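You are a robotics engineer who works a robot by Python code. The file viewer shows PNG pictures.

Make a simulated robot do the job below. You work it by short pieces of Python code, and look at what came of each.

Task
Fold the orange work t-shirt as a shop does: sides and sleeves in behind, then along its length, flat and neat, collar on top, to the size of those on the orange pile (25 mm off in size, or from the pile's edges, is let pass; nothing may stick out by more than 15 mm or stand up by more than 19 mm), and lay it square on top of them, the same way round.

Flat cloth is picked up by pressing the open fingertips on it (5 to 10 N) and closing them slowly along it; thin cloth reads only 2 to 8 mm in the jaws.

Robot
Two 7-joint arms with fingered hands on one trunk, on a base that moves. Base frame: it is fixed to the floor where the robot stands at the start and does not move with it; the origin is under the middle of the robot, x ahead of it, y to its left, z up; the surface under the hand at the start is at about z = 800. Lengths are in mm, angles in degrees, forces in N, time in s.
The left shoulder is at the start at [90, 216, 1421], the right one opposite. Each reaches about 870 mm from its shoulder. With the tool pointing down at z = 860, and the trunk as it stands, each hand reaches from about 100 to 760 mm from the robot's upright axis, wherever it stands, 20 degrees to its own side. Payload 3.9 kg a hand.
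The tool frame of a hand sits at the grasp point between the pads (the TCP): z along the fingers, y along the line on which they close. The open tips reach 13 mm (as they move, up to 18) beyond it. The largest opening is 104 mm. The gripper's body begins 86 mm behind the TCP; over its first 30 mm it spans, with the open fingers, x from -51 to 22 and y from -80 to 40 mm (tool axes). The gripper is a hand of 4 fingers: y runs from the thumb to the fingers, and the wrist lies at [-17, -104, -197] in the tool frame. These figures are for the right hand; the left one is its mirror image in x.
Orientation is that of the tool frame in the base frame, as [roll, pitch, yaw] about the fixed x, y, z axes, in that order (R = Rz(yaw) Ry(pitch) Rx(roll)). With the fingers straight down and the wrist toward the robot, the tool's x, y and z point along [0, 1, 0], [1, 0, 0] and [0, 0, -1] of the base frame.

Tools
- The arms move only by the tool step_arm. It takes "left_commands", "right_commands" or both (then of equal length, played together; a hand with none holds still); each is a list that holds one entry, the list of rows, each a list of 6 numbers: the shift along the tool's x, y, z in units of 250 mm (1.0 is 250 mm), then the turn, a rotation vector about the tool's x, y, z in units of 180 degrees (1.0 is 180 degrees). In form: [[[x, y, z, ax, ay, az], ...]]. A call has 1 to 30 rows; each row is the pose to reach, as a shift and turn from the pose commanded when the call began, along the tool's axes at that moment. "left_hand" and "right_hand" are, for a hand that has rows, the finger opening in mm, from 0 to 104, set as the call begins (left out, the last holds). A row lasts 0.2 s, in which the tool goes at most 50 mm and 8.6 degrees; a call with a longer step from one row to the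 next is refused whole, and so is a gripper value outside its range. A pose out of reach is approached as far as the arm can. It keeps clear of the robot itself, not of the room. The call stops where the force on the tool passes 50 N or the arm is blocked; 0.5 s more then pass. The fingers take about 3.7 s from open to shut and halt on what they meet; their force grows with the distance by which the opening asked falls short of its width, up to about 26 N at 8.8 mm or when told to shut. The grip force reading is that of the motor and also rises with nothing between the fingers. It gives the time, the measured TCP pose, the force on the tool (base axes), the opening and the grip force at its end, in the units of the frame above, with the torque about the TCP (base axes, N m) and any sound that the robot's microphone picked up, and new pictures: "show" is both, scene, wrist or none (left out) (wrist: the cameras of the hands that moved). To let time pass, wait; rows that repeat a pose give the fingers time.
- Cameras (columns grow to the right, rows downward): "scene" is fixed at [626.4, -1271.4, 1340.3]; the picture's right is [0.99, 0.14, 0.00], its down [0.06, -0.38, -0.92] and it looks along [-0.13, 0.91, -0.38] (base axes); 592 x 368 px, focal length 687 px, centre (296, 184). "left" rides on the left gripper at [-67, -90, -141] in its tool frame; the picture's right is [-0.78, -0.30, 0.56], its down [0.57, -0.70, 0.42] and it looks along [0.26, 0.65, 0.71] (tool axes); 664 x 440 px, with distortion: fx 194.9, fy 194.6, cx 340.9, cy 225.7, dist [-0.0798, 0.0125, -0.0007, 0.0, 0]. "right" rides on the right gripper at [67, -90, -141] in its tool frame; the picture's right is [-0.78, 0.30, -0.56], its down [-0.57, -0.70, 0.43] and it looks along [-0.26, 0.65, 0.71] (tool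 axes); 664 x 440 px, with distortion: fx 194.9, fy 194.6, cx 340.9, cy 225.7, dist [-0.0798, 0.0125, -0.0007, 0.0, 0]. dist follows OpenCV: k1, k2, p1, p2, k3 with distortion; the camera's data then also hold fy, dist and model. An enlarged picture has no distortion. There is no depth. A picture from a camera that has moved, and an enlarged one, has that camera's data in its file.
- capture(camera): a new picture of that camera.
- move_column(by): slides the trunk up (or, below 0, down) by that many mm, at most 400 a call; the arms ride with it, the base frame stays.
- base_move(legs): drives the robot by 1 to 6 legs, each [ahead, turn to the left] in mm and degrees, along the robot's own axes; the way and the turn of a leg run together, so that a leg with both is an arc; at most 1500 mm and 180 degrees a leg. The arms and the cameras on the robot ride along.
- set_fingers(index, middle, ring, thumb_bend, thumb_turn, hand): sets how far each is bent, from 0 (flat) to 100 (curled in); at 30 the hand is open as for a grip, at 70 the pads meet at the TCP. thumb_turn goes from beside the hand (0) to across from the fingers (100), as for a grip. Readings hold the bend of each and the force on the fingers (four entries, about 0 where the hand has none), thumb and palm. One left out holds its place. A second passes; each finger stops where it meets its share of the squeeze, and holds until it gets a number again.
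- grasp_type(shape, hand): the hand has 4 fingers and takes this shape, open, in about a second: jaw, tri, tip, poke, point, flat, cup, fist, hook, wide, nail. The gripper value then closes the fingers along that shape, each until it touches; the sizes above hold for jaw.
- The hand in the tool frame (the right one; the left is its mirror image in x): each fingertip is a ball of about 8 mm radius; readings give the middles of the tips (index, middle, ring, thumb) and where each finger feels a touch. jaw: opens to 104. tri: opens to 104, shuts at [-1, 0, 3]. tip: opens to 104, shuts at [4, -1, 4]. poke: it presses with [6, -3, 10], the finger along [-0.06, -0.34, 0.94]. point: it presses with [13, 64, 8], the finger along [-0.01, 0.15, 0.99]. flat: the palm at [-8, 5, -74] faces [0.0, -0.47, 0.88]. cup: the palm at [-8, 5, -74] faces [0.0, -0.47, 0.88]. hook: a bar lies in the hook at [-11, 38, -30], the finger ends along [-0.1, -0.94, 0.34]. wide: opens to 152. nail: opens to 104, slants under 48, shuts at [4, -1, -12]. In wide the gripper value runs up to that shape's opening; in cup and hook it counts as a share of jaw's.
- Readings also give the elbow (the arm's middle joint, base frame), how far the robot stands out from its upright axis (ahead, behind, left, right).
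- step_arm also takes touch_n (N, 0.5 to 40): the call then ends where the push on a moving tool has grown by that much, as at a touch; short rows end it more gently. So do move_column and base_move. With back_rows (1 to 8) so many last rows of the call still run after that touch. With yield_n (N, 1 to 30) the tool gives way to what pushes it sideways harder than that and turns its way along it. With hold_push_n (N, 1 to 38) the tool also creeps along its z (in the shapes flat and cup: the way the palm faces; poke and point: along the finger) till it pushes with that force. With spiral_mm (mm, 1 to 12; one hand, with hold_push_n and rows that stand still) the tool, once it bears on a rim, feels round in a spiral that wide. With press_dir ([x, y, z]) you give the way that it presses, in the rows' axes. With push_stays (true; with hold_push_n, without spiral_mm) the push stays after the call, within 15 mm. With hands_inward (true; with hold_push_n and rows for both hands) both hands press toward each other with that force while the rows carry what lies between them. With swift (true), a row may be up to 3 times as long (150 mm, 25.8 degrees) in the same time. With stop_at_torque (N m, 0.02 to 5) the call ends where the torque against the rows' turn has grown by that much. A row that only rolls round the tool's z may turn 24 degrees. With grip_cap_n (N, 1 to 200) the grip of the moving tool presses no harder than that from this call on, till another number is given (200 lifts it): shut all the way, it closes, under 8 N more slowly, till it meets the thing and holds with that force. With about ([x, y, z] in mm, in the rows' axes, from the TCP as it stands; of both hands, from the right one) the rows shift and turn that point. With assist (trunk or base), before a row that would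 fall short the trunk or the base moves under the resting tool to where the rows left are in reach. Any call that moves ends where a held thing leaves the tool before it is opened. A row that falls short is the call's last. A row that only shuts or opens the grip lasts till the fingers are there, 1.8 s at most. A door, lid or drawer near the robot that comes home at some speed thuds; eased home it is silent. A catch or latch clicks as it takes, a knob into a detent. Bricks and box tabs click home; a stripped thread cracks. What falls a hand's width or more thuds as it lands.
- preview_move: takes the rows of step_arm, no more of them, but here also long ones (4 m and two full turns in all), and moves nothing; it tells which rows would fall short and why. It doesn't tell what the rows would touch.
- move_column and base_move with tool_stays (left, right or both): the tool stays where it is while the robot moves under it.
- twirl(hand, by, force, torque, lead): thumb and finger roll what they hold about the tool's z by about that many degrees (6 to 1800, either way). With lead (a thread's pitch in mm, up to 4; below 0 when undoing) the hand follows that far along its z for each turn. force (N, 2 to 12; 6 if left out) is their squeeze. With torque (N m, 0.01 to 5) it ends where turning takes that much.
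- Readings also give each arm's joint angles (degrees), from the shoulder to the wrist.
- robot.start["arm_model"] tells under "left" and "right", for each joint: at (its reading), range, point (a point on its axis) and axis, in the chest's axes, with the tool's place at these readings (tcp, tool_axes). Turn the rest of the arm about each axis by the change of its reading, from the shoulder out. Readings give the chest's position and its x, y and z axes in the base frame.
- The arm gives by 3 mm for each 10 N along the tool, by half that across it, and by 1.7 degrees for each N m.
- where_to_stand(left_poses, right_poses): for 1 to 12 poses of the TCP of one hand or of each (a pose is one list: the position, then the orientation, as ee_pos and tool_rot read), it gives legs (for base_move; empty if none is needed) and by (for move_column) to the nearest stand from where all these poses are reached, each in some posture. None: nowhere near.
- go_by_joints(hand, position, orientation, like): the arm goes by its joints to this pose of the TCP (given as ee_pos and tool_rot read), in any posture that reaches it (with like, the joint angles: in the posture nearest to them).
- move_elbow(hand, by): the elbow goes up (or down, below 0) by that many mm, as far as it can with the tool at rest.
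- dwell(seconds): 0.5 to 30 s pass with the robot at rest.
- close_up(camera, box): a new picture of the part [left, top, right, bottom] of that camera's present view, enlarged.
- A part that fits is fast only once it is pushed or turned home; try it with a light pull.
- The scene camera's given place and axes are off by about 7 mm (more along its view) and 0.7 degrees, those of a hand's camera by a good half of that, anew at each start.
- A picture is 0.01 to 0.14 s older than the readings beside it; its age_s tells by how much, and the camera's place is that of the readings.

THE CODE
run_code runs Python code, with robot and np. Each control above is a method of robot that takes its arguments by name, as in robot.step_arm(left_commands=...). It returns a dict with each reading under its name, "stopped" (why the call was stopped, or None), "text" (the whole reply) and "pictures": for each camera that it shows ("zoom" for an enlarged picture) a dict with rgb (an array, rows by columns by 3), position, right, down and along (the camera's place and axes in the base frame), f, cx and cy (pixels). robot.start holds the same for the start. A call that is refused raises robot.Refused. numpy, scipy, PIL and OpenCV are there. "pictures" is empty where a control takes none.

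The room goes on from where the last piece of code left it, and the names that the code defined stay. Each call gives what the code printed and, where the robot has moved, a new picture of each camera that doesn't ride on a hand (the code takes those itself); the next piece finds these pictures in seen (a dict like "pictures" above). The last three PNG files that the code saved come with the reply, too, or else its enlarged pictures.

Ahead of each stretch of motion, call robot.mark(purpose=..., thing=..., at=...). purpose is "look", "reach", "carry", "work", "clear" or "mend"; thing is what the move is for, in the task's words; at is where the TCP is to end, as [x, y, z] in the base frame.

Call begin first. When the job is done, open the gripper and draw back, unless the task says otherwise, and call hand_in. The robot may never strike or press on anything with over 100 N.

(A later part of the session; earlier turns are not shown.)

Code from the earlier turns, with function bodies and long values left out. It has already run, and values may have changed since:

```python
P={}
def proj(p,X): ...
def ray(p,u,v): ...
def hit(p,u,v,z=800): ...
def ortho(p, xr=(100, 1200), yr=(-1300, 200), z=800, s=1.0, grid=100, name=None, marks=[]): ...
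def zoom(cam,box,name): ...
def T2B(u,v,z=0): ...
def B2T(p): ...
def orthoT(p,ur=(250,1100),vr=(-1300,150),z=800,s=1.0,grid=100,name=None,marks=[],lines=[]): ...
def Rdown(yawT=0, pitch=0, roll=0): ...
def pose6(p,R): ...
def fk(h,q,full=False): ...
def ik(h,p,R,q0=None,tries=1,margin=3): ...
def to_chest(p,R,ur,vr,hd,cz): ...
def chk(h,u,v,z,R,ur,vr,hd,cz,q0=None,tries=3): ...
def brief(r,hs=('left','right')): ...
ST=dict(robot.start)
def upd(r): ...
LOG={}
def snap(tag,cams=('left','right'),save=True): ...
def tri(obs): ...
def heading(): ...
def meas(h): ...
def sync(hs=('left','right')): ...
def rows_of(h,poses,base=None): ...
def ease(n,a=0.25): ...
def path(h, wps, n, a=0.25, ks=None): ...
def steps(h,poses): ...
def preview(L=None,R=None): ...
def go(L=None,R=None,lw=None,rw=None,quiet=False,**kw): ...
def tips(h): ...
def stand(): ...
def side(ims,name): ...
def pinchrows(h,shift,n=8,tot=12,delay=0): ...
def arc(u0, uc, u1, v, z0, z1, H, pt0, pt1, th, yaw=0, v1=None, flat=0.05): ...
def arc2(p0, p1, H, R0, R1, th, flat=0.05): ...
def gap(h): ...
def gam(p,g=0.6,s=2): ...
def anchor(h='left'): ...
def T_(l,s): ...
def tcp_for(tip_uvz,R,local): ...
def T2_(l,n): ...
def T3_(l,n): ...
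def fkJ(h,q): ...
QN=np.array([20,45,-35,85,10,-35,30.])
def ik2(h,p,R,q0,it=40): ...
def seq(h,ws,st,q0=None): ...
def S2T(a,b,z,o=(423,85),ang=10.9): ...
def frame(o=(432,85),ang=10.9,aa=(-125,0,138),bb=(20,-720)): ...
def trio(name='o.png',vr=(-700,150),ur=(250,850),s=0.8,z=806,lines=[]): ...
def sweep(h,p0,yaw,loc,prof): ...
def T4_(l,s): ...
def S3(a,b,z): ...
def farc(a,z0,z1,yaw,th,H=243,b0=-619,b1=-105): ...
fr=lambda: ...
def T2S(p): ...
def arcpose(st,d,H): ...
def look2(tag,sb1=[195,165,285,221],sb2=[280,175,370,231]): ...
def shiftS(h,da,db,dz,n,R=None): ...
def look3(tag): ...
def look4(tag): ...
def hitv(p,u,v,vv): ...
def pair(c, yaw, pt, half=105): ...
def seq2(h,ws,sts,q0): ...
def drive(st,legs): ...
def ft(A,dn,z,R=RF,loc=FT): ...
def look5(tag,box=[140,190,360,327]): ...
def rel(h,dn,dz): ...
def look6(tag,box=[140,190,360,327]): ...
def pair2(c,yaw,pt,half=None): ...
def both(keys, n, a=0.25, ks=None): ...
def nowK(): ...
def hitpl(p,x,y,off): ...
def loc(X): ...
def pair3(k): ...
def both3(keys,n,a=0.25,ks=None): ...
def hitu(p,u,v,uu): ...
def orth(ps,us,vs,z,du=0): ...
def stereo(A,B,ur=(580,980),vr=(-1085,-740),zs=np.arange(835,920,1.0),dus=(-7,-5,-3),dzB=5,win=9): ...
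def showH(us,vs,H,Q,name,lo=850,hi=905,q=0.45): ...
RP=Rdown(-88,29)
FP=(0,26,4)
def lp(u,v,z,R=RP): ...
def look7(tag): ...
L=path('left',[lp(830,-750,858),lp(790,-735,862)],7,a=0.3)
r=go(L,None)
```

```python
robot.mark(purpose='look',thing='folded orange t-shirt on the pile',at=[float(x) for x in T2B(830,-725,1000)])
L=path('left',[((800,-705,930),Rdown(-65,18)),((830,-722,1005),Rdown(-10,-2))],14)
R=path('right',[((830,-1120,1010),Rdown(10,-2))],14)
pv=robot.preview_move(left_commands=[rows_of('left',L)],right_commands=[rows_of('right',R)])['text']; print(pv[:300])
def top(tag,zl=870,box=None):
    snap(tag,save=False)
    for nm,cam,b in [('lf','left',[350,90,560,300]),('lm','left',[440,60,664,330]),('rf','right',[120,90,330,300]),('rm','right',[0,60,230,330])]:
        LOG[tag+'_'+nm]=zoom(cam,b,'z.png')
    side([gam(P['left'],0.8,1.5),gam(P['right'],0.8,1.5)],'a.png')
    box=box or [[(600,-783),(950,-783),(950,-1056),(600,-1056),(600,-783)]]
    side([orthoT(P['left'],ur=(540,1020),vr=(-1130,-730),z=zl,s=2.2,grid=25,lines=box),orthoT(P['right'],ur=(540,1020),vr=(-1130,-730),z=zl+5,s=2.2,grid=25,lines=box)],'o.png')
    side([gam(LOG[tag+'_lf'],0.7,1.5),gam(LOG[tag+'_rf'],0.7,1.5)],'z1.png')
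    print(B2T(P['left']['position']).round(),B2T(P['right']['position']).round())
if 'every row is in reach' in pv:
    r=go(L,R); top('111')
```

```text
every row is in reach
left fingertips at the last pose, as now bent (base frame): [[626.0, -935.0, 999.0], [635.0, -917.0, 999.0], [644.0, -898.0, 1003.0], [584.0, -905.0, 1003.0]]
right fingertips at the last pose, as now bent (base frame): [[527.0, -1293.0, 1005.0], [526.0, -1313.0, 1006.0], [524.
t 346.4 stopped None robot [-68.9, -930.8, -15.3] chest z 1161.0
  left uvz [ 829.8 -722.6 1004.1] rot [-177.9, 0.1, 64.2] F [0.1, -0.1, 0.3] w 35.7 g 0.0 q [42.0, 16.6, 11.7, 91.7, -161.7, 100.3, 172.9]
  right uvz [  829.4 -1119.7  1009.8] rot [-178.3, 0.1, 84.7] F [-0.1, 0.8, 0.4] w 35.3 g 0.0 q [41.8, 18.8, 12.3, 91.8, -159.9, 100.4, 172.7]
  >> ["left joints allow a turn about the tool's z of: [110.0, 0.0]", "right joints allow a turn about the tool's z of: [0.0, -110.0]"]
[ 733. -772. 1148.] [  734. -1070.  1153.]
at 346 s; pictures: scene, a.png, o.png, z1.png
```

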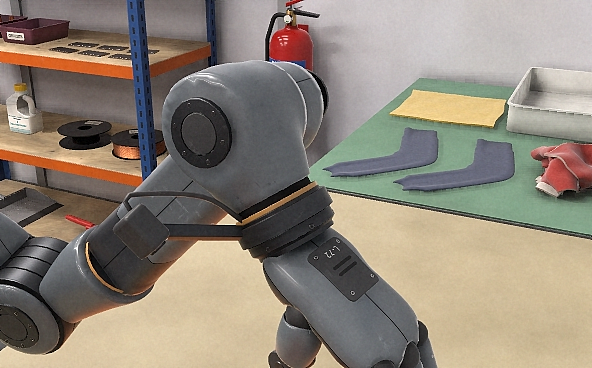

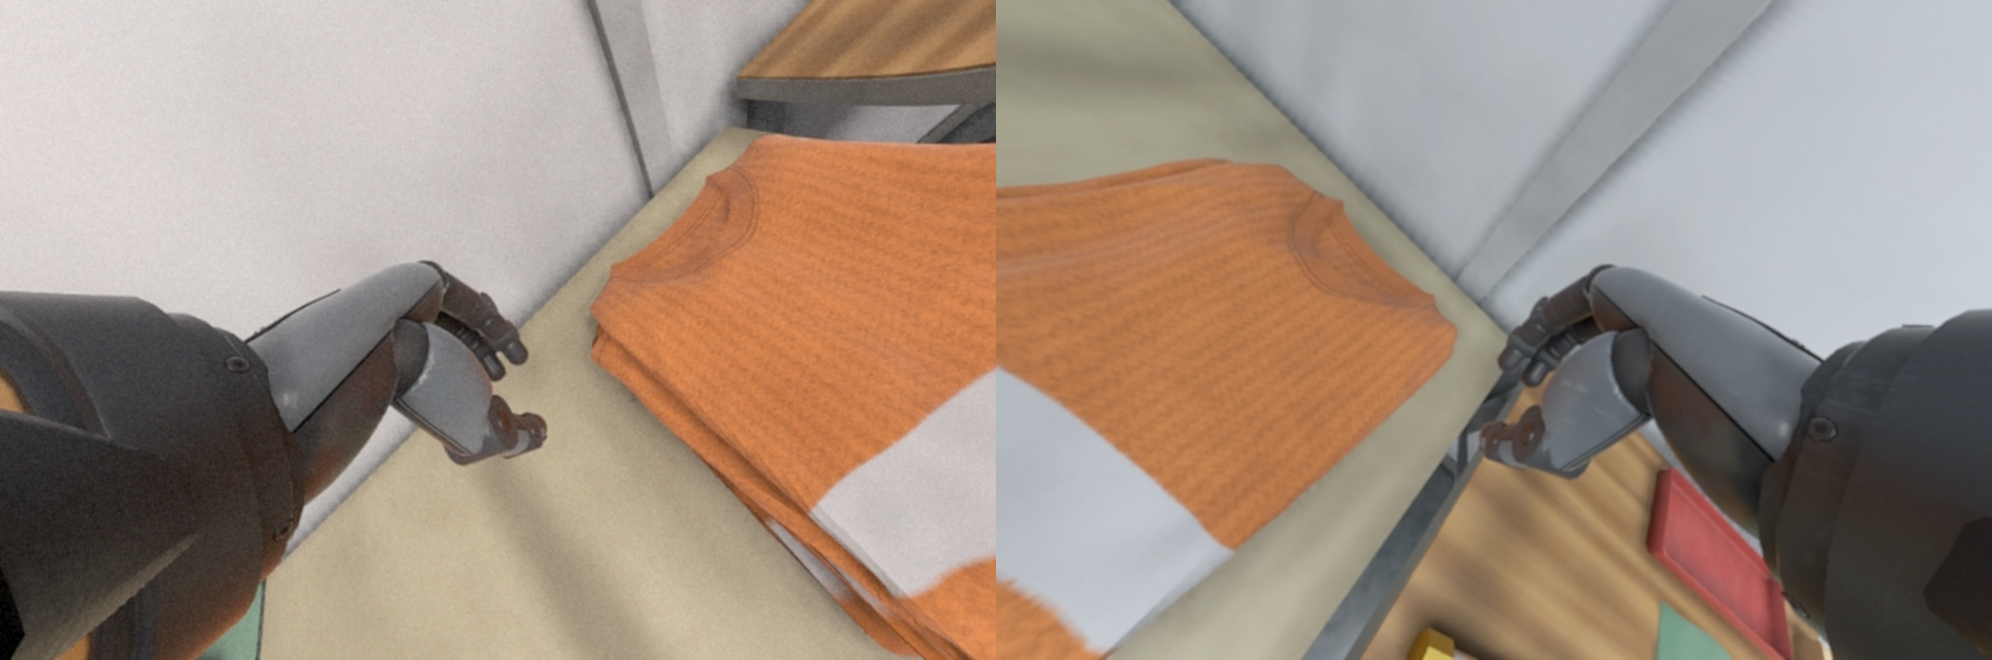

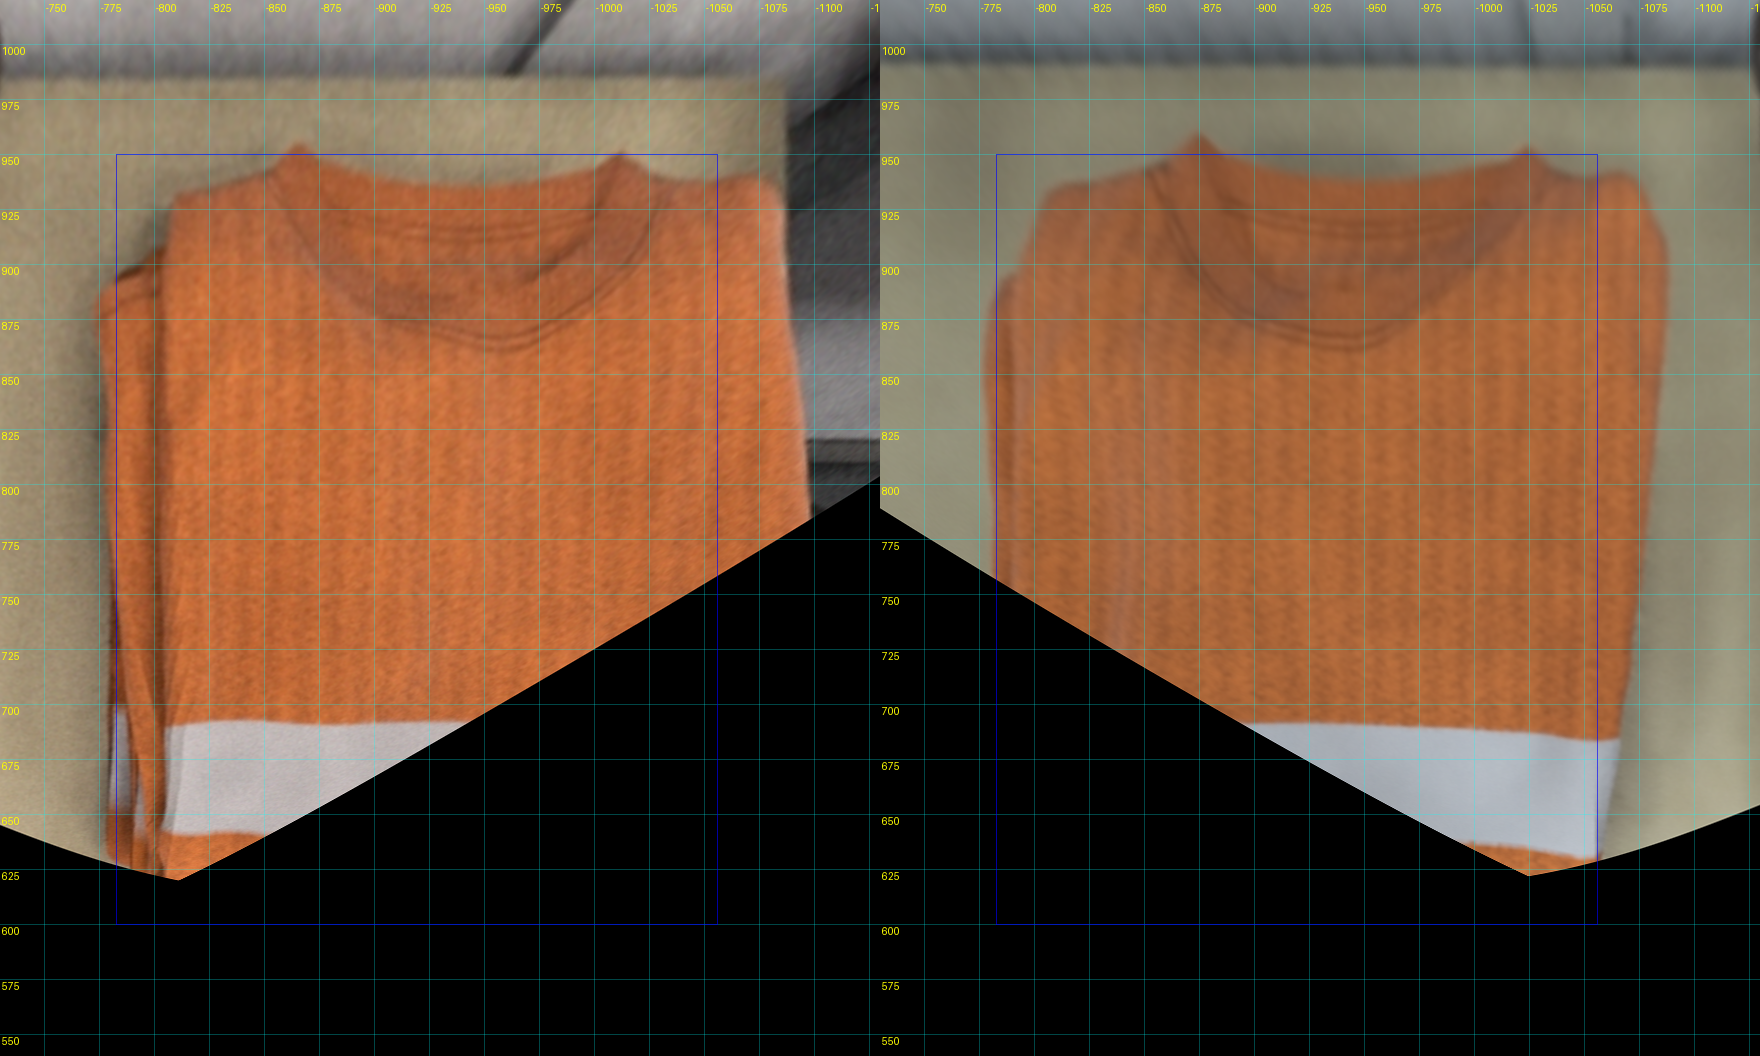

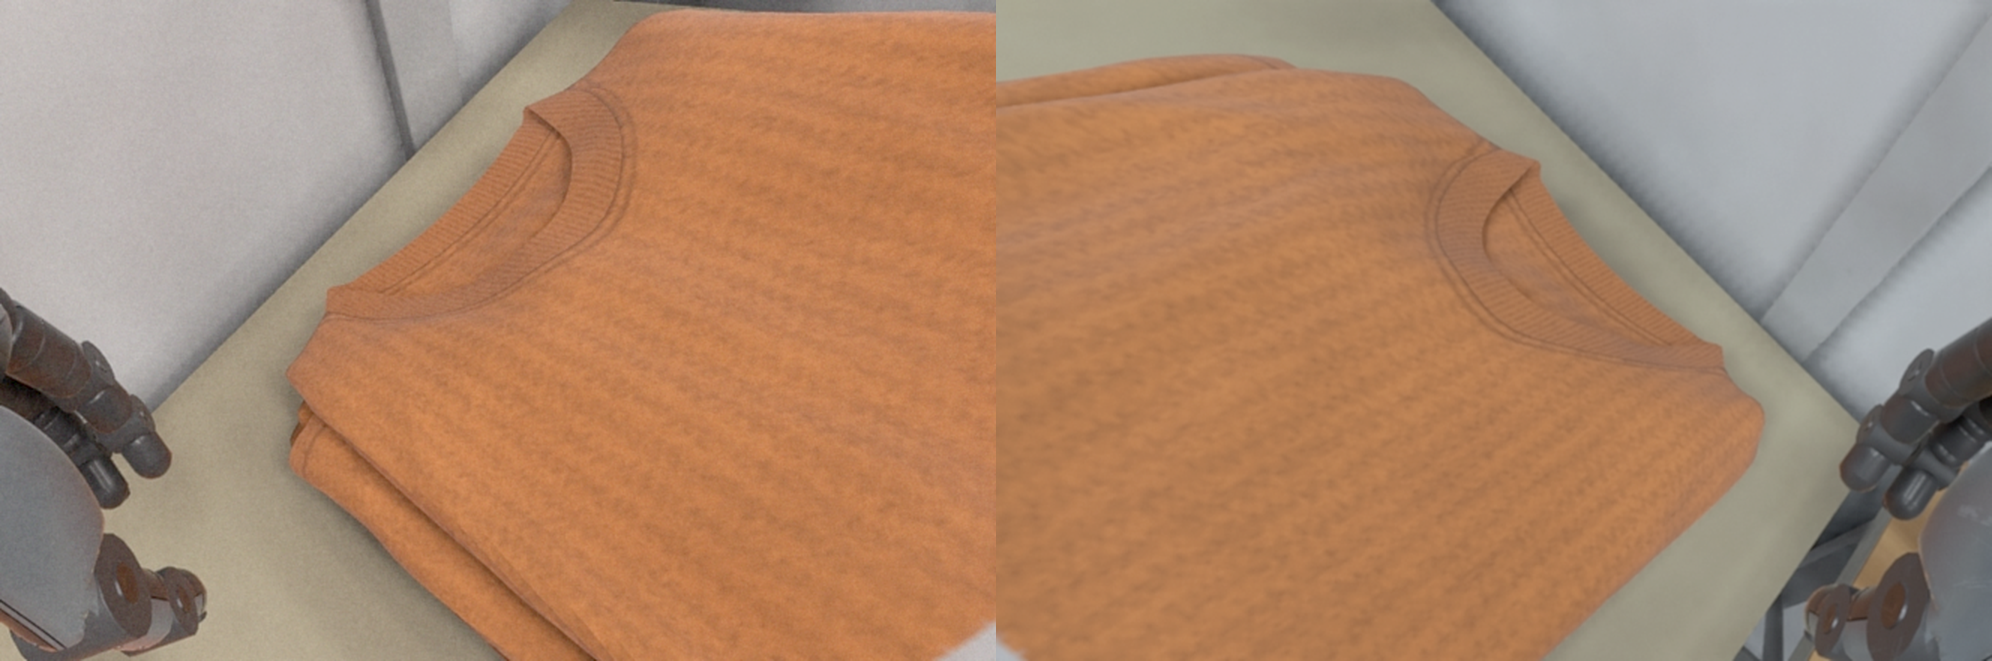

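```python
print(B2T(ST['left_elbow']),B2T(ST['right_elbow']),ST['stands out'])
for nm,a,b in [('L collar tip',(328,290),(1538-996,161)),('R collar tip',(526,107),(1721-996,347)),('L shoulder',(287,374),(1402-996,79)),('R shoulder',(645,17),(1762-996,405)),('hem corner',(296,440),(1272-996,58))]:
    print(nm,*tri([('111_lf',a[0]/1.5,a[1]/1.5),('111_rf',b[0]/1.5,b[1]/1.5)]))
FLt=(0,105,-19)
def flatL(u,v,z,yaw,pt=8): R=Rdown(yaw,pt); return (tcp_for((u,v,z),R,FLt),R)
print(B2T(Rdown(90,0,15)[:,2]))
for st in [(183,-914,0),(203,-914,0),(200,-800,0),(200,-720,0),(200,-720,-10),(200,-640,-10)]:
  for cz in (1170,1240):
    oL=seq2('left',[flatL(850,-783,872,-75),flatL(850,-838,868,-75)],[(*st,cz)]*2,QN)
    oR=seq2('right',[((910,-815,878),Rdown(80,-20,-12)),((905,-815,920),Rdown(80,-25,-12))],[(*st,cz)]*2,QN)
    oR2=seq2('right',[((910,-815,878),Rdown(80,-20,12)),((905,-815,920),Rdown(80,-25,12))],[(*st,cz)]*2,QN)
    print(st,cz,[(o[0],o[2]) for o in oL],oL[0][1],[(o[0],o[2]) for o in oR],[(o[0],o[2]) for o in oR2],oR2[0][1])
```

```text
[ 479.85744672 -631.23516286  979.9       ] [  479.66464115 -1207.06116334   983.1       ] [720.0, 240.0, 340.0, 350.0]
L collar tip [ 964.4 -868.2  862.5] [4.0, 4.0]
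R collar tip [  963.1 -1023.5   857.7] [3.0, 3.0]
L shoulder [ 930.1 -809.8  874.8] [4.0, 4.0]
R shoulder [  935.1 -1069.4   879.3] [3.3, 3.3]
hem corner [ 889.8 -785.3  874.8] [1.0, 1.0]
[-2.58819045e-01  1.71014877e-17 -9.65925826e-01]
(183, -914, 0) 1170 [(0, 34), (0, 35)] [38, 41, -22, 73, 89, -76, -61] [(27, 0), (29, 0)] [(78, 0), (78, 0)] [83, 1, -54, 25, 82, -71, -37]
(183, -914, 0) 1240 [(0, 33), (0, 37)] [37, 31, -15, 62, 80, -77, -71] [(38, 0), (36, 0)] [(88, 0), (85, 0)] [77, 0, -56, 25, 79, -65, -39]
(203, -914, 0) 1170 [(0, 35), (0, 37)] [34, 44, -22, 80, 90, -75, -59] [(14, 0), (15, 0)] [(63, 0), (64, 0)] [85, 1, -62, 25, 91, -71, -38]
(203, -914, 0) 1240 [(0, 38), (0, 40)] [33, 38, -22, 71, 86, -72, -67] [(24, 0), (22, 0)] [(74, 0), (71, 0)] [77, -1, -57, 25, 81, -66, -38]
(200, -800, 0) 1170 [(0, 44), (0, 45)] [39, 39, -33, 85, 84, -66, -46] [(0, 22), (0, 22)] [(39, 0), (38, 0)] [82, 9, -60, 25, 91, -78, -47]
(200, -800, 0) 1240 [(0, 47), (0, 45)] [36, 33, -33, 76, 81, -63, -55] [(0, 9), (0, 14)] [(49, 0), (44, 0)] [77, 8, -63, 25, 91, -71, -48]
(200, -720, 0) 1170 [(0, 49), (0, 43)] [44, 34, -41, 84, 80, -61, -38] [(0, 33), (0, 25)] [(29, 0), (26, 0)] [80, 15, -58, 25, 92, -82, -53]
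(200, -720, 0) 1240 [(0, 45), (0, 38)] [41, 27, -40, 75, 77, -58, -47] [(0, 25), (0, 29)] [(39, 0), (32, 0)] [75, 14, -61, 25, 91, -74, -55]
(200, -720, -10) 1170 [(0, 43), (0, 46)] [35, 49, -36, 96, 83, -56, -34] [(2, 0), (0, 0)] [(59, 0), (56, 0)] [84, 6, -61, 25, 91, -77, -53]
(200, -720, -10) 1240 [(0, 52), (0, 53)] [31, 42, -37, 87, 80, -53, -41] [(12, 0), (6, 0)] [(69, 0), (62, 0)] [80, 5, -72, 25, 99, -68, -54]
(200, -640, -10) 1170 [(0, 47), (0, 50)] [42, 42, -45, 92, 76, -53, -25] [(0, 10), (0, 15)] [(54, 0), (50, 0)] [82, 12, -60, 25, 91, -80, -59]
(200, -640, -10) 1240 [(0, 54), (0, 45)] [38, 36, -45, 84, 74, -49, -33] [(5, 0), (0, 3)] [(64, 0), (56, 0)] [77, 10, -63, 25, 91, -73, -60]
at 346 s; pictures: none, as the robot has not moved
```

```python
for d,H in [(0,0),(15,8),(15,14),(15,20)]:
  st=arcpose(stand(),d,H)[:3]
  for cz in (1161,1230):
    oL=seq2('left',[flatL(850,-783,872,-75),flatL(850,-838,868,-75)],[(*st,cz)]*2,QN)
    s_=f"{np.round(st)} {cz} L{[(o[0],o[2]) for o in oL]}"
    for yw,ro in ((80,-12),(80,-22),(65,-12),(65,-22)):
        oR=seq2('right',[((910,-815,878),Rdown(yw,-20,ro)),((905,-815,920),Rdown(yw,-25,ro))],[(*st,cz)]*2,QN); s_+=f" |{yw},{ro}:{[(o[0],o[2]) for o in oR]}"
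    print(s_)
print(oR,oL)
p=zoom('left',[375,180,455,270],'z1.png'); gam(p,0.65,2).save('z1.png')
```

```text
[ 181. -914.    0.] 1161 L[(0, 33), (0, 35)] |80,-12:[(27, 0), (29, 0)] |80,-22:[(6, 0), (8, 0)] |65,-12:[(26, 0), (31, 0)] |65,-22:[(10, 0), (14, 0)]
[ 181. -914.    0.] 1230 L[(0, 34), (0, 37)] |80,-12:[(37, 0), (35, 0)] |80,-22:[(17, 0), (15, 0)] |65,-12:[(36, 0), (37, 0)] |65,-22:[(20, 0), (21, 0)]
[ 196. -913.    8.] 1161 L[(0, 31), (0, 33)] |80,-12:[(0, 13), (0, 10)] |80,-22:[(0, 33), (0, 31)] |65,-12:[(0, 13), (0, 6)] |65,-22:[(0, 29), (0, 25)]
[ 196. -913.    8.] 1230 L[(0, 32), (0, 36)] |80,-12:[(2, 0), (1, 0)] |80,-22:[(0, 23), (0, 24)] |65,-12:[(1, 0), (2, 0)] |65,-22:[(0, 18), (0, 17)]
[ 196. -912.   14.] 1161 L[(0, 28), (0, 31)] |80,-12:[(0, 32), (0, 26)] |80,-22:[(0, 42), (0, 32)] |65,-12:[(0, 32), (0, 27)] |65,-22:[(0, 38), (0, 28)]
[ 196. -912.   14.] 1230 L[(0, 17), (0, 23)] |80,-12:[(0, 22), (0, 23)] |80,-22:[(0, 38), (0, 39)] |65,-12:[(0, 22), (0, 21)] |65,-22:[(0, 35), (0, 34)]
[ 196. -911.   20.] 1161 L[(0, 16), (0, 21)] |80,-12:[(0, 36), (0, 26)] |80,-22:[(0, 42), (0, 31)] |65,-12:[(0, 35), (0, 25)] |65,-22:[(0, 36), (0, 26)]
[ 196. -911.   20.] 1230 L[(8, 0), (3, 0)] |80,-12:[(0, 38), (0, 32)] |80,-22:[(0, 48), (0, 38)] |65,-12:[(0, 38), (0, 31)] |65,-22:[(0, 44), (0, 33)]
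[(0, [56, 32, -58, 70, 46, -66, -7], 44), (0, [59, 30, -54, 70, 46, -77, -10], 33)] [(8, [66, 8, -37, 25, 91, -71, -84], 0), (3, [66, 2, -33, 25, 85, -69, -81], 0)]
at 346 s; pictures: z1.png
```

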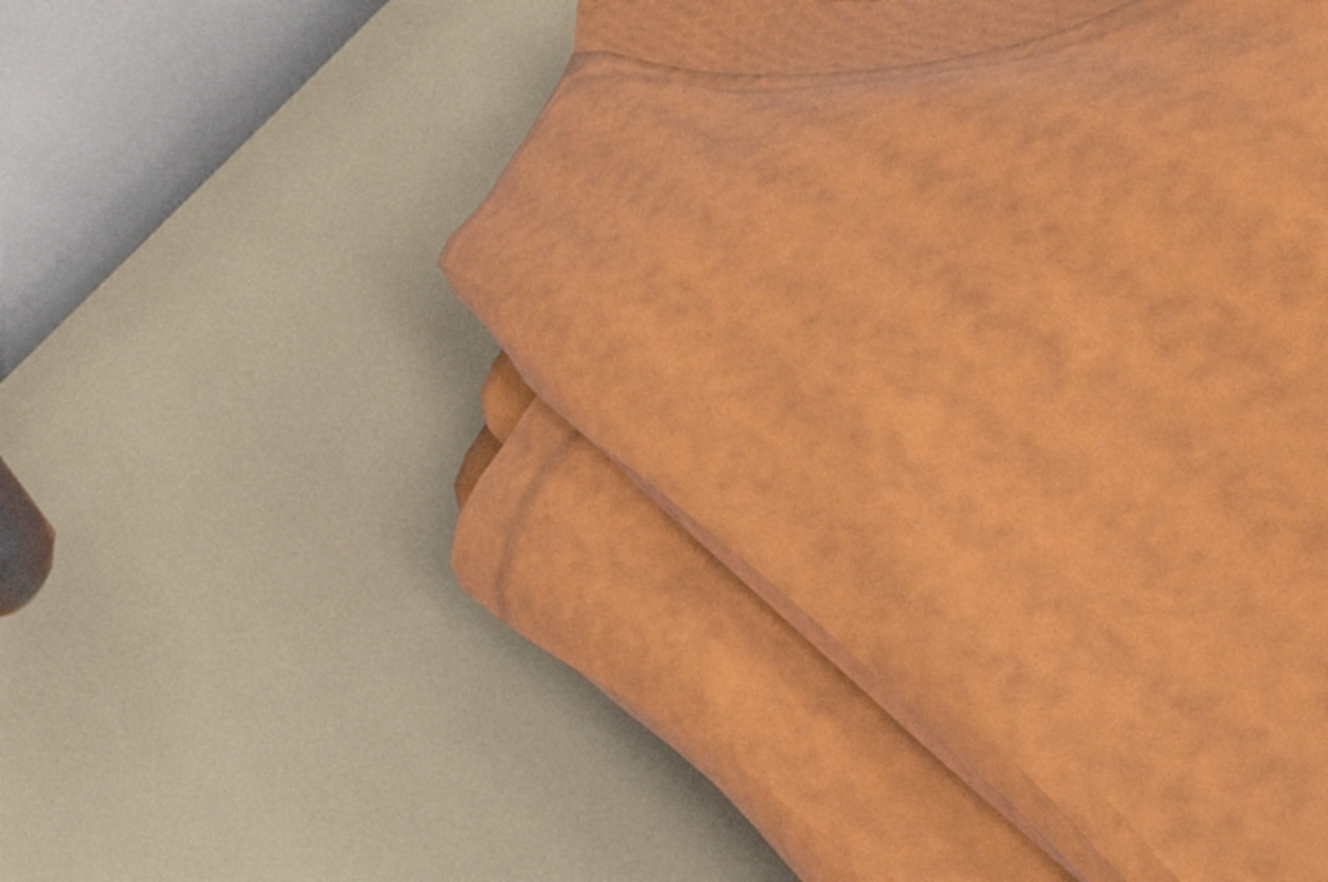

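```python
print('pile top corner',B2T(hit(p,483/2,400/2,846)),'bottom',B2T(hit(p,455/2,490/2,808)),'hem',B2T(hit(p,452/2,560/2,868)),B2T(hit(p,700/2,770/2,866)),'top edge',B2T(hit(p,440/2,263/2,875)),B2T(hit(p,540/2,393/2,875)),B2T(hit(p,900/2,730/2,875)))
robot.mark(purpose='mend',thing='hem corner sticking out at the left of the folded orange t-shirt',at=[float(x) for x in T2B(910,-818,880)])
r=upd(robot.base_move(legs=[[12,12]])); brief(r); sync(); print(stand())
r=upd(robot.grasp_type(shape='flat',hand='left')); print(ST['left_fingertips'],ST['left_bend'])
RG=Rdown(85,-18,-14)
L=path('left',[flatL(850,-715,930,-75)],16)
R=path('right',[((905,-835,935),RG)],16)
preview(L,R)
```

```text
pile top corner [ 917.14870681 -799.02214559  846.        ] bottom [ 929.22480985 -785.20597551  808.        ] hem [ 885.25834134 -774.40141051  868.        ] [ 833.44016207 -778.71836063  866.        ] top edge [ 925.61521108 -808.88768323  875.        ] [ 893.11435025 -803.45880687  875.        ] [ 816.67683981 -801.36415155  875.        ]
t 347.9 stopped None robot [-58.1, -932.6, -3.2] chest z 1161.0
  left uvz [ 787.6 -591.1 1004.1] rot [-177.9, 0.3, 76.2] F [0.5, -0.2, 0.2] w 35.7 g 0.0 q [41.9, 16.6, 11.7, 91.8, -161.6, 100.4, 173.0]
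  right uvz [ 870.5 -979.5 1009.4] rot [-178.2, 0.2, 96.6] F [-0.2, 0.8, 0.2] w 35.3 g 0.1 q [41.8, 18.8, 12.2, 91.7, -159.9, 100.3, 172.7]
(np.float64(193.40966621220696), np.float64(-912.294443157297), np.float64(11.977350858545476), np.float64(1161.0))
[[-15.9, 93.1, -22.1], [10.8, 99.1, -12.5], [38.1, 91.6, -19.0], [-46.5, 51.9, -44.7]] [3.0, 5.0, 5.0, 36.0, 6.0]
L steps [9.7 6.4]
R steps [13.8  5.7]
every row is in reach
left fingertips at the last pose, as now bent (base frame): [[613.0, -903.0, 931.0], [640.0, -910.0, 923.0], [667.0, -903.0, 928.0], [583.0, -859.0, 948.0]]
right fingertips at the last pose, as now bent (base frame): [[650.0, -1023.0, 922.0], [669.0, -1027.0, 927.0], [688.0, -1032.0, 935.0], [642.0, -1070.0, 941.0]]
at 349 s; pictures: scene
```

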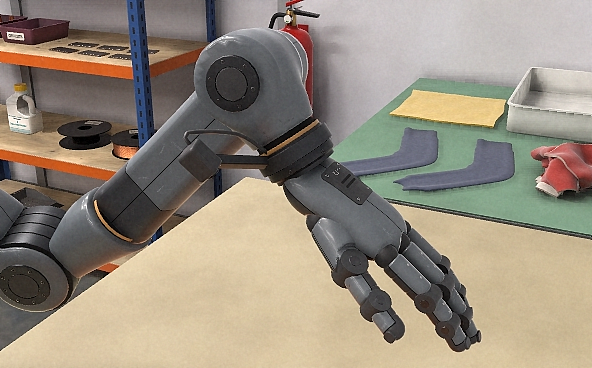

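```python
r=upd(robot.move_column(by=70)); sync()
FLt=(11,99,-12.5)
L=path('left',[flatL(858,-715,925,-78)],16)
R=path('right',[((905,-835,935),RG)],16)
pv=robot.preview_move(left_commands=[rows_of('left',L)],right_commands=[rows_of('right',R)])['text']; print(pv[:300])
def look8(tag,bl=[250,60,560,330],br=[200,150,440,350]):
    snap(tag,save=False)
    side([gam(P['left'],0.8,1.5),gam(P['right'],0.8,1.5)],'a.png')
    LOG[tag+'_l']=zoom('left',bl,'z1.png'); gam(LOG[tag+'_l'],0.65,2).save('z1.png')
    LOG[tag+'_r']=zoom('right',br,'z2.png'); gam(LOG[tag+'_r'],0.7,2).save('z2.png')
if 'every row is in reach' in pv:
    r=go(L,R,rw=40); print(tips('left'),tips('right'),B2T(ST['left_elbow']),B2T(ST['right_elbow'])); look8('115')
```

```text
every row is in reach
left fingertips at the last pose, as now bent (base frame): [[611.0, -910.0, 937.0], [637.0, -923.0, 933.0], [665.0, -914.0, 937.0], [588.0, -867.0, 954.0]]
right fingertips at the last pose, as now bent (base frame): [[650.0, -1023.0, 922.0], [669.0, -1027.0, 927.0], [688.0, -
t 353.9 stopped None robot [-58.1, -932.6, -3.2] chest z 1230.7
  left uvz [ 827.3 -622.7  900.6] rot [172.1, -0.1, -3.5] F [0.4, -0.4, 0.8] w 96.0 g 0.1 q [64.9, 19.6, 15.0, 8.3, -131.2, 86.2, 72.6]
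  right uvz [ 904.2 -834.7  935.1] rot [-161.5, 13.3, 163.9] F [-0.9, 0.8, 0.4] w 39.5 g 0.1 q [60.7, 14.2, -14.5, 41.5, -141.0, 77.4, 114.9]
  >> ["left joints allow a turn about the tool's z of: [0.0, -80.0]", "right joints allow a turn about the tool's z of: [40.0, -10.0]"]
[[ 830.9 -714.8  937.2]
 [ 859.3 -720.7  934. ]
 [ 883.9 -705.   937.4]
 [ 797.1 -678.8  954.2]] [[ 898.7 -810.4  921.5]
 [ 917.3 -811.   926.6]
 [ 938.5 -809.2  933.7]
 [ 903.  -863.   941.6]] [ 491.81238482 -575.97641283 1155.8       ] [  587.13447735 -1066.26672344  1123.1       ]
at 354 s; pictures: scene, a.png, z1.png, z2.png
```

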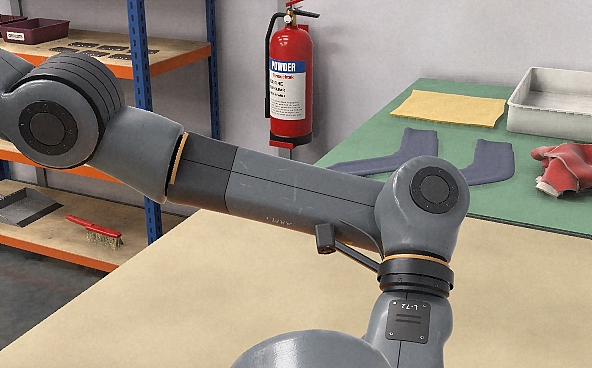

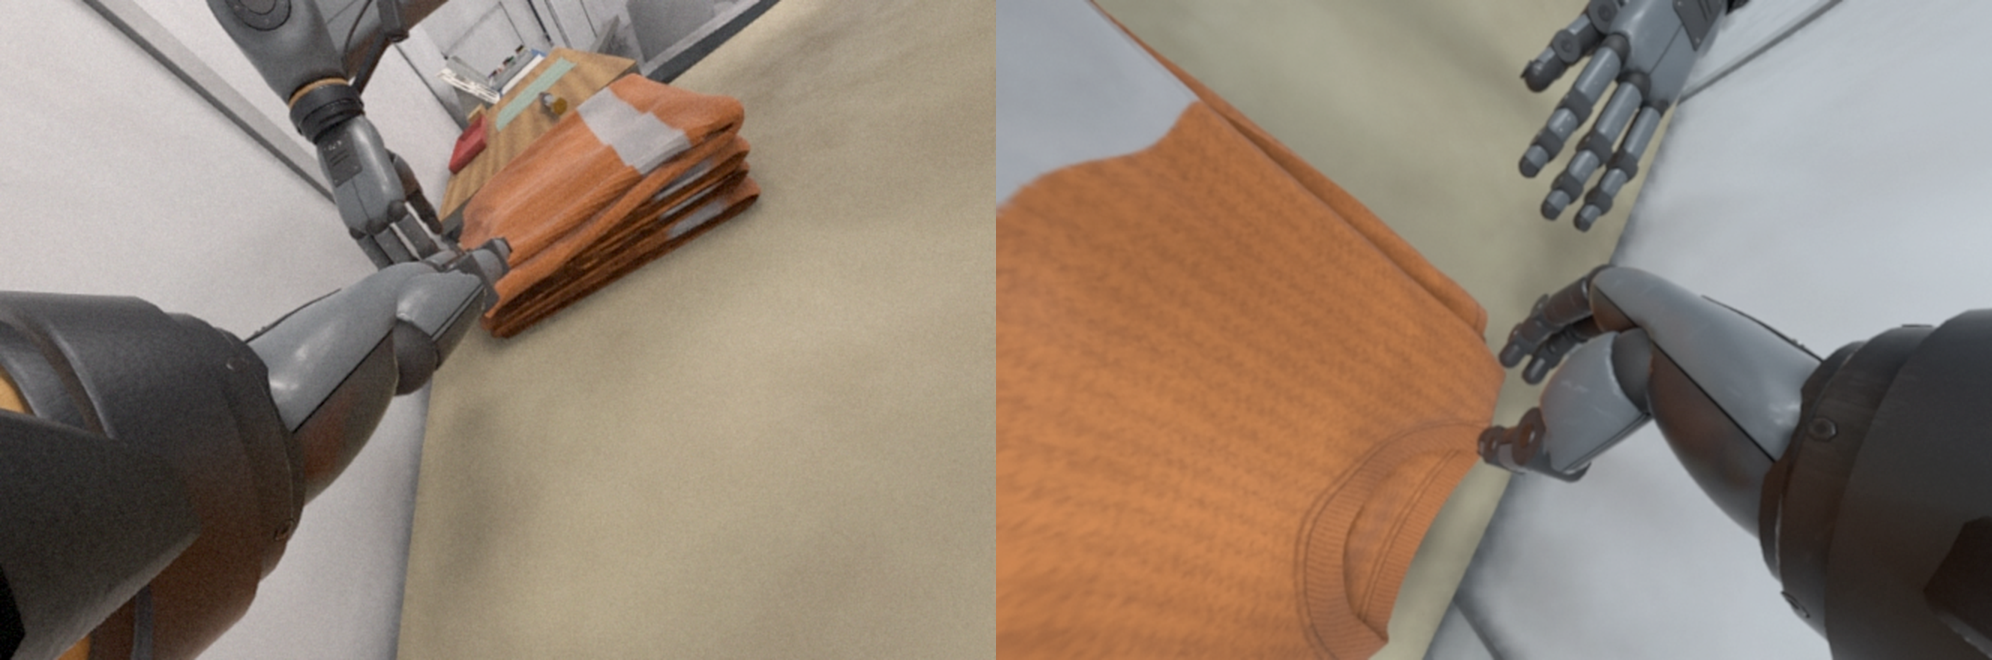

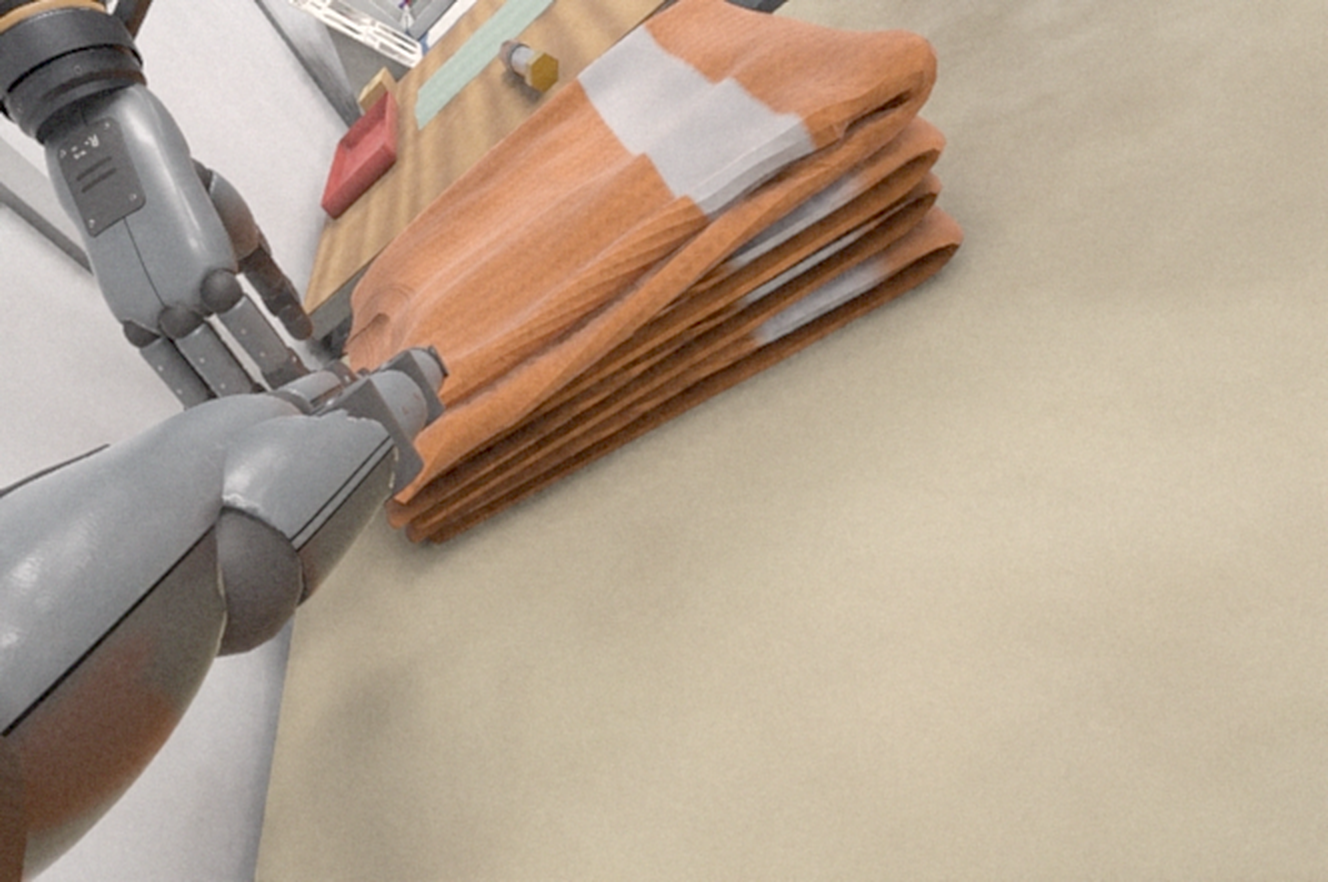

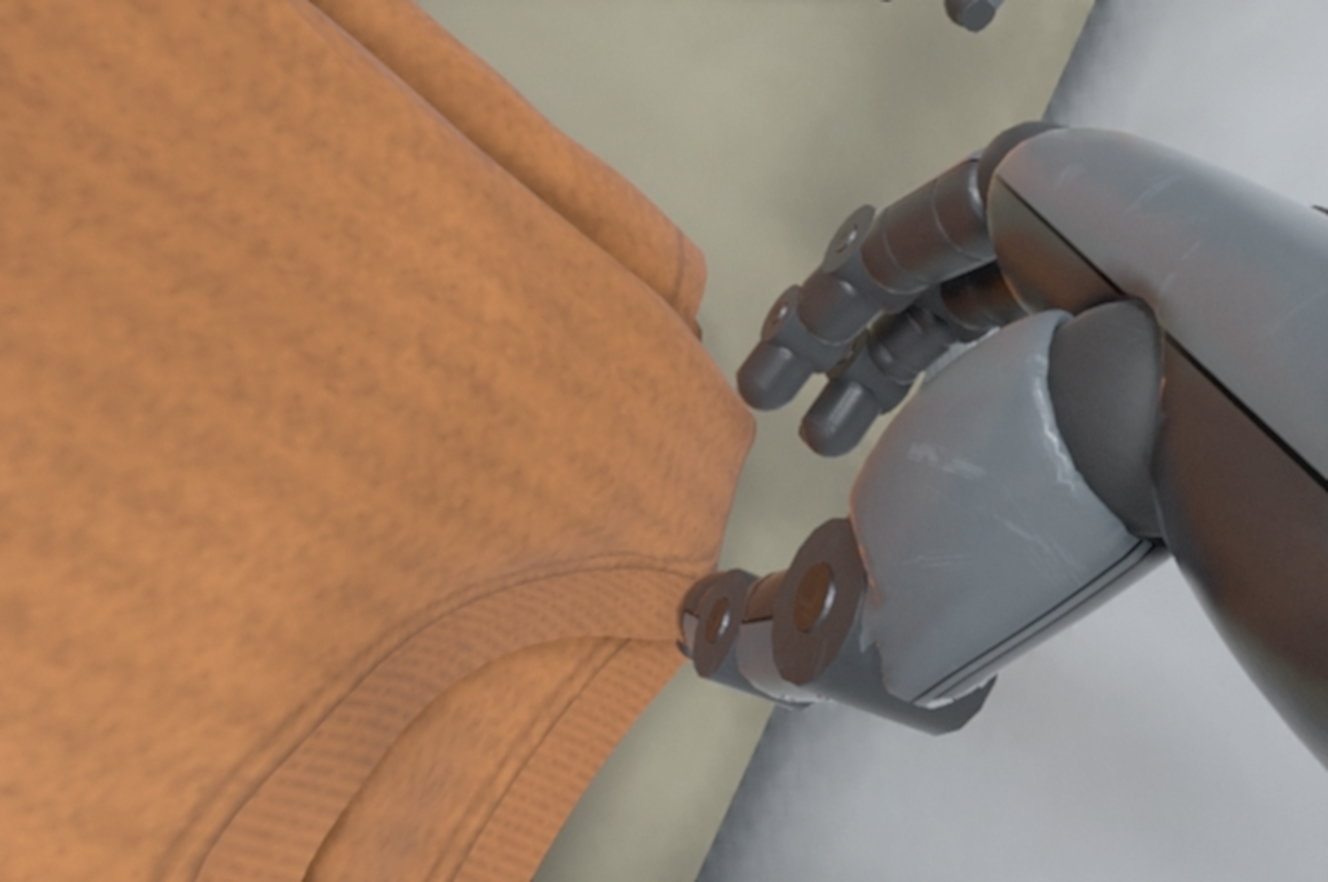

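```python
print(ST['left_fingertips'],ST['left_bend'],B2T(P['right']['position']).round(),B2T(P['left']['position']).round())
for nm,(x,y),z in [('corner',(754,425),878),('edge',(690,328),880),('edge2',(560,215),882),('edge3',(320,0),883),('hem corner',(705,262),870),('hem edge',(560,130),870),('neck',(715,570),872)]:
    print(nm,B2T(hit(LOG['115_r'],x/2,y/2,z)).round())
print('corner',tri([('111_lf',287/1.5,374/1.5),('115_r',754/2,425/2)]),tri([('111_rf',406/1.5,79/1.5),('115_r',754/2,425/2)]))
print('hem c',tri([('115_l',397/2,497/2),('115_r',705/2,262/2)]))
for nm,(x,y),vv in [('hem e',(480,428),-776),('hem e top',(470,405),-785),('top edge',(480,385),-803),('top edge hi',(490,355),-815),('hem e2',(600,335),-779),('pile top',(480,462),-798)]:
    print(nm,hitv(LOG['115_l'],x/2,y/2,vv))
```

```text
[[-15.4, 95.1, -23.8], [11.2, 106.1, -19.0], [38.5, 96.4, -23.7], [-41.0, 55.6, -46.5]] [1.0, 0.0, 1.0, 71.0, 0.0] [ 802. -876. 1078.] [ 738. -530. 1027.]
corner [ 933. -806.  878.]
edge [ 896. -796.  880.]
edge2 [ 847. -796.  882.]
edge3 [ 777. -794.  883.]
hem corner [ 894. -772.  870.]
hem edge [ 836. -772.  870.]
neck [ 949. -848.  872.]
corner (array([ 925.9, -808.6,  880.8]), [4.1, 4.1]) (array([ 937.7, -803.9,  870.6]), [0.2, 0.2])
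hem c (array([ 890.8, -769.6,  858.3]), [7.4, 7.4])
hem e [ 821. -776.  862.]
hem e top [ 819. -785.  872.]
top edge [ 813. -803.  868.]
top edge hi [ 802. -815.  873.]
hem e2 [ 746. -779.  869.]
pile top [ 842. -798.  826.]
at 354 s; pictures: none, as the robot has not moved
```

```python
RG=Rdown(85,-27,-14); FI=(9,22,4)
def rp(u,v,z,R=RG): return (tcp_for((u,v,z),R,FI),R)
FLt=(11,106,-19)
R=path('right',[rp(908,-783,895),rp(908,-786,869)],9)
L=path('left',[flatL(850,-722,915,-64)],9)
pv=robot.preview_move(left_commands=[rows_of('left',L)],right_commands=[rows_of('right',R)])['text']; print(pv[:300])
if 'every row is in reach' in pv:
    r=go(L,R,rw=28,touch_n=2.5); print(tips('left'),tips('right'),anchor('right'),ST['right_finger forces']); look8('117',[270,130,450,290],[260,180,420,320])
```

```text
right hand would fall short: row 5, 6, 7, 8, 9 (row 5: joint 4 at its end (1 is at the shoulder); short by 6.0 mm and 2.0 degrees; the last pose is in reach with the trunk moved by -50.0 mm; with assist the robot looks for a place from which the rows are in reach)
left fingertips at the last pose, a
at 354 s; pictures: scene
```

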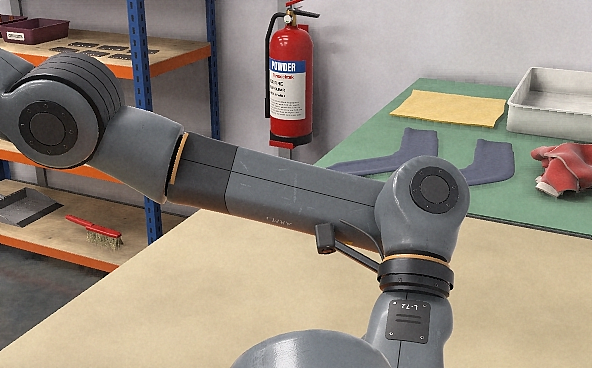

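```python
for pt,ro in ((-26,-20),(-24,-23),(-22,-26)):
    RG=Rdown(85,pt,ro)
    R=path('right',[rp(908,-783,895,RG),rp(908,-786,869,RG)],9)
    pv=robot.preview_move(left_commands=[rows_of('left',L)],right_commands=[rows_of('right',R)])['text']; print(pt,ro,pv[:200])
    if 'every row is in reach' in pv: break
if 'every row is in reach' in pv:
    r=go(L,R,rw=28); print(tips('left'),tips('right'),anchor('right'),ST['right_finger forces']); look8('118',[270,130,450,290],[260,180,420,320])
```

```text
-26 -20 every row is in reach
left fingertips at the last pose, as now bent (base frame): [[599.0, -916.0, 919.0], [628.0, -922.0, 916.0], [653.0, -906.0, 920.0], [567.0, -879.0, 937.0]]
right fingertips at t
t 356.0 stopped None robot [-58.1, -932.6, -3.2] chest z 1231.2
  left uvz [ 795.4 -634.8  882.8] rot [172.2, 0.1, 10.6] F [0.1, -0.2, 0.5] w 96.0 g 0.0 q [39.4, 18.0, 5.1, 50.5, -121.2, 84.1, 97.8]
  right uvz [ 913.  -803.6  885. ] rot [-152.5, 17.8, 168.9] F [-1.0, 0.7, 0.5] w 30.7 g 0.1 q [71.0, 6.4, -23.5, 18.5, -143.0, 63.7, 112.3]
  >> ["left joints allow a turn about the tool's z of: [30.0, -60.0]", "right joints allow a turn about the tool's z of: [40.0, 0.0]"]
[[ 821.5 -723.3  919.3]
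 [ 850.5 -722.   916. ]
 [ 870.5 -700.8  919.3]
 [ 780.  -696.5  936.5]] [[ 907.8 -786.4  868.7]
 [ 925.9 -784.1  876.1]
 [ 943.2 -780.8  884.9]
 [ 911.8 -823.8  892.6]] [-1.1  0.4  0.5] [0.1, 0.0, 0.1, 0.0, 0.1, 0.0]
at 356 s; pictures: scene, a.png, z1.png, z2.png
```

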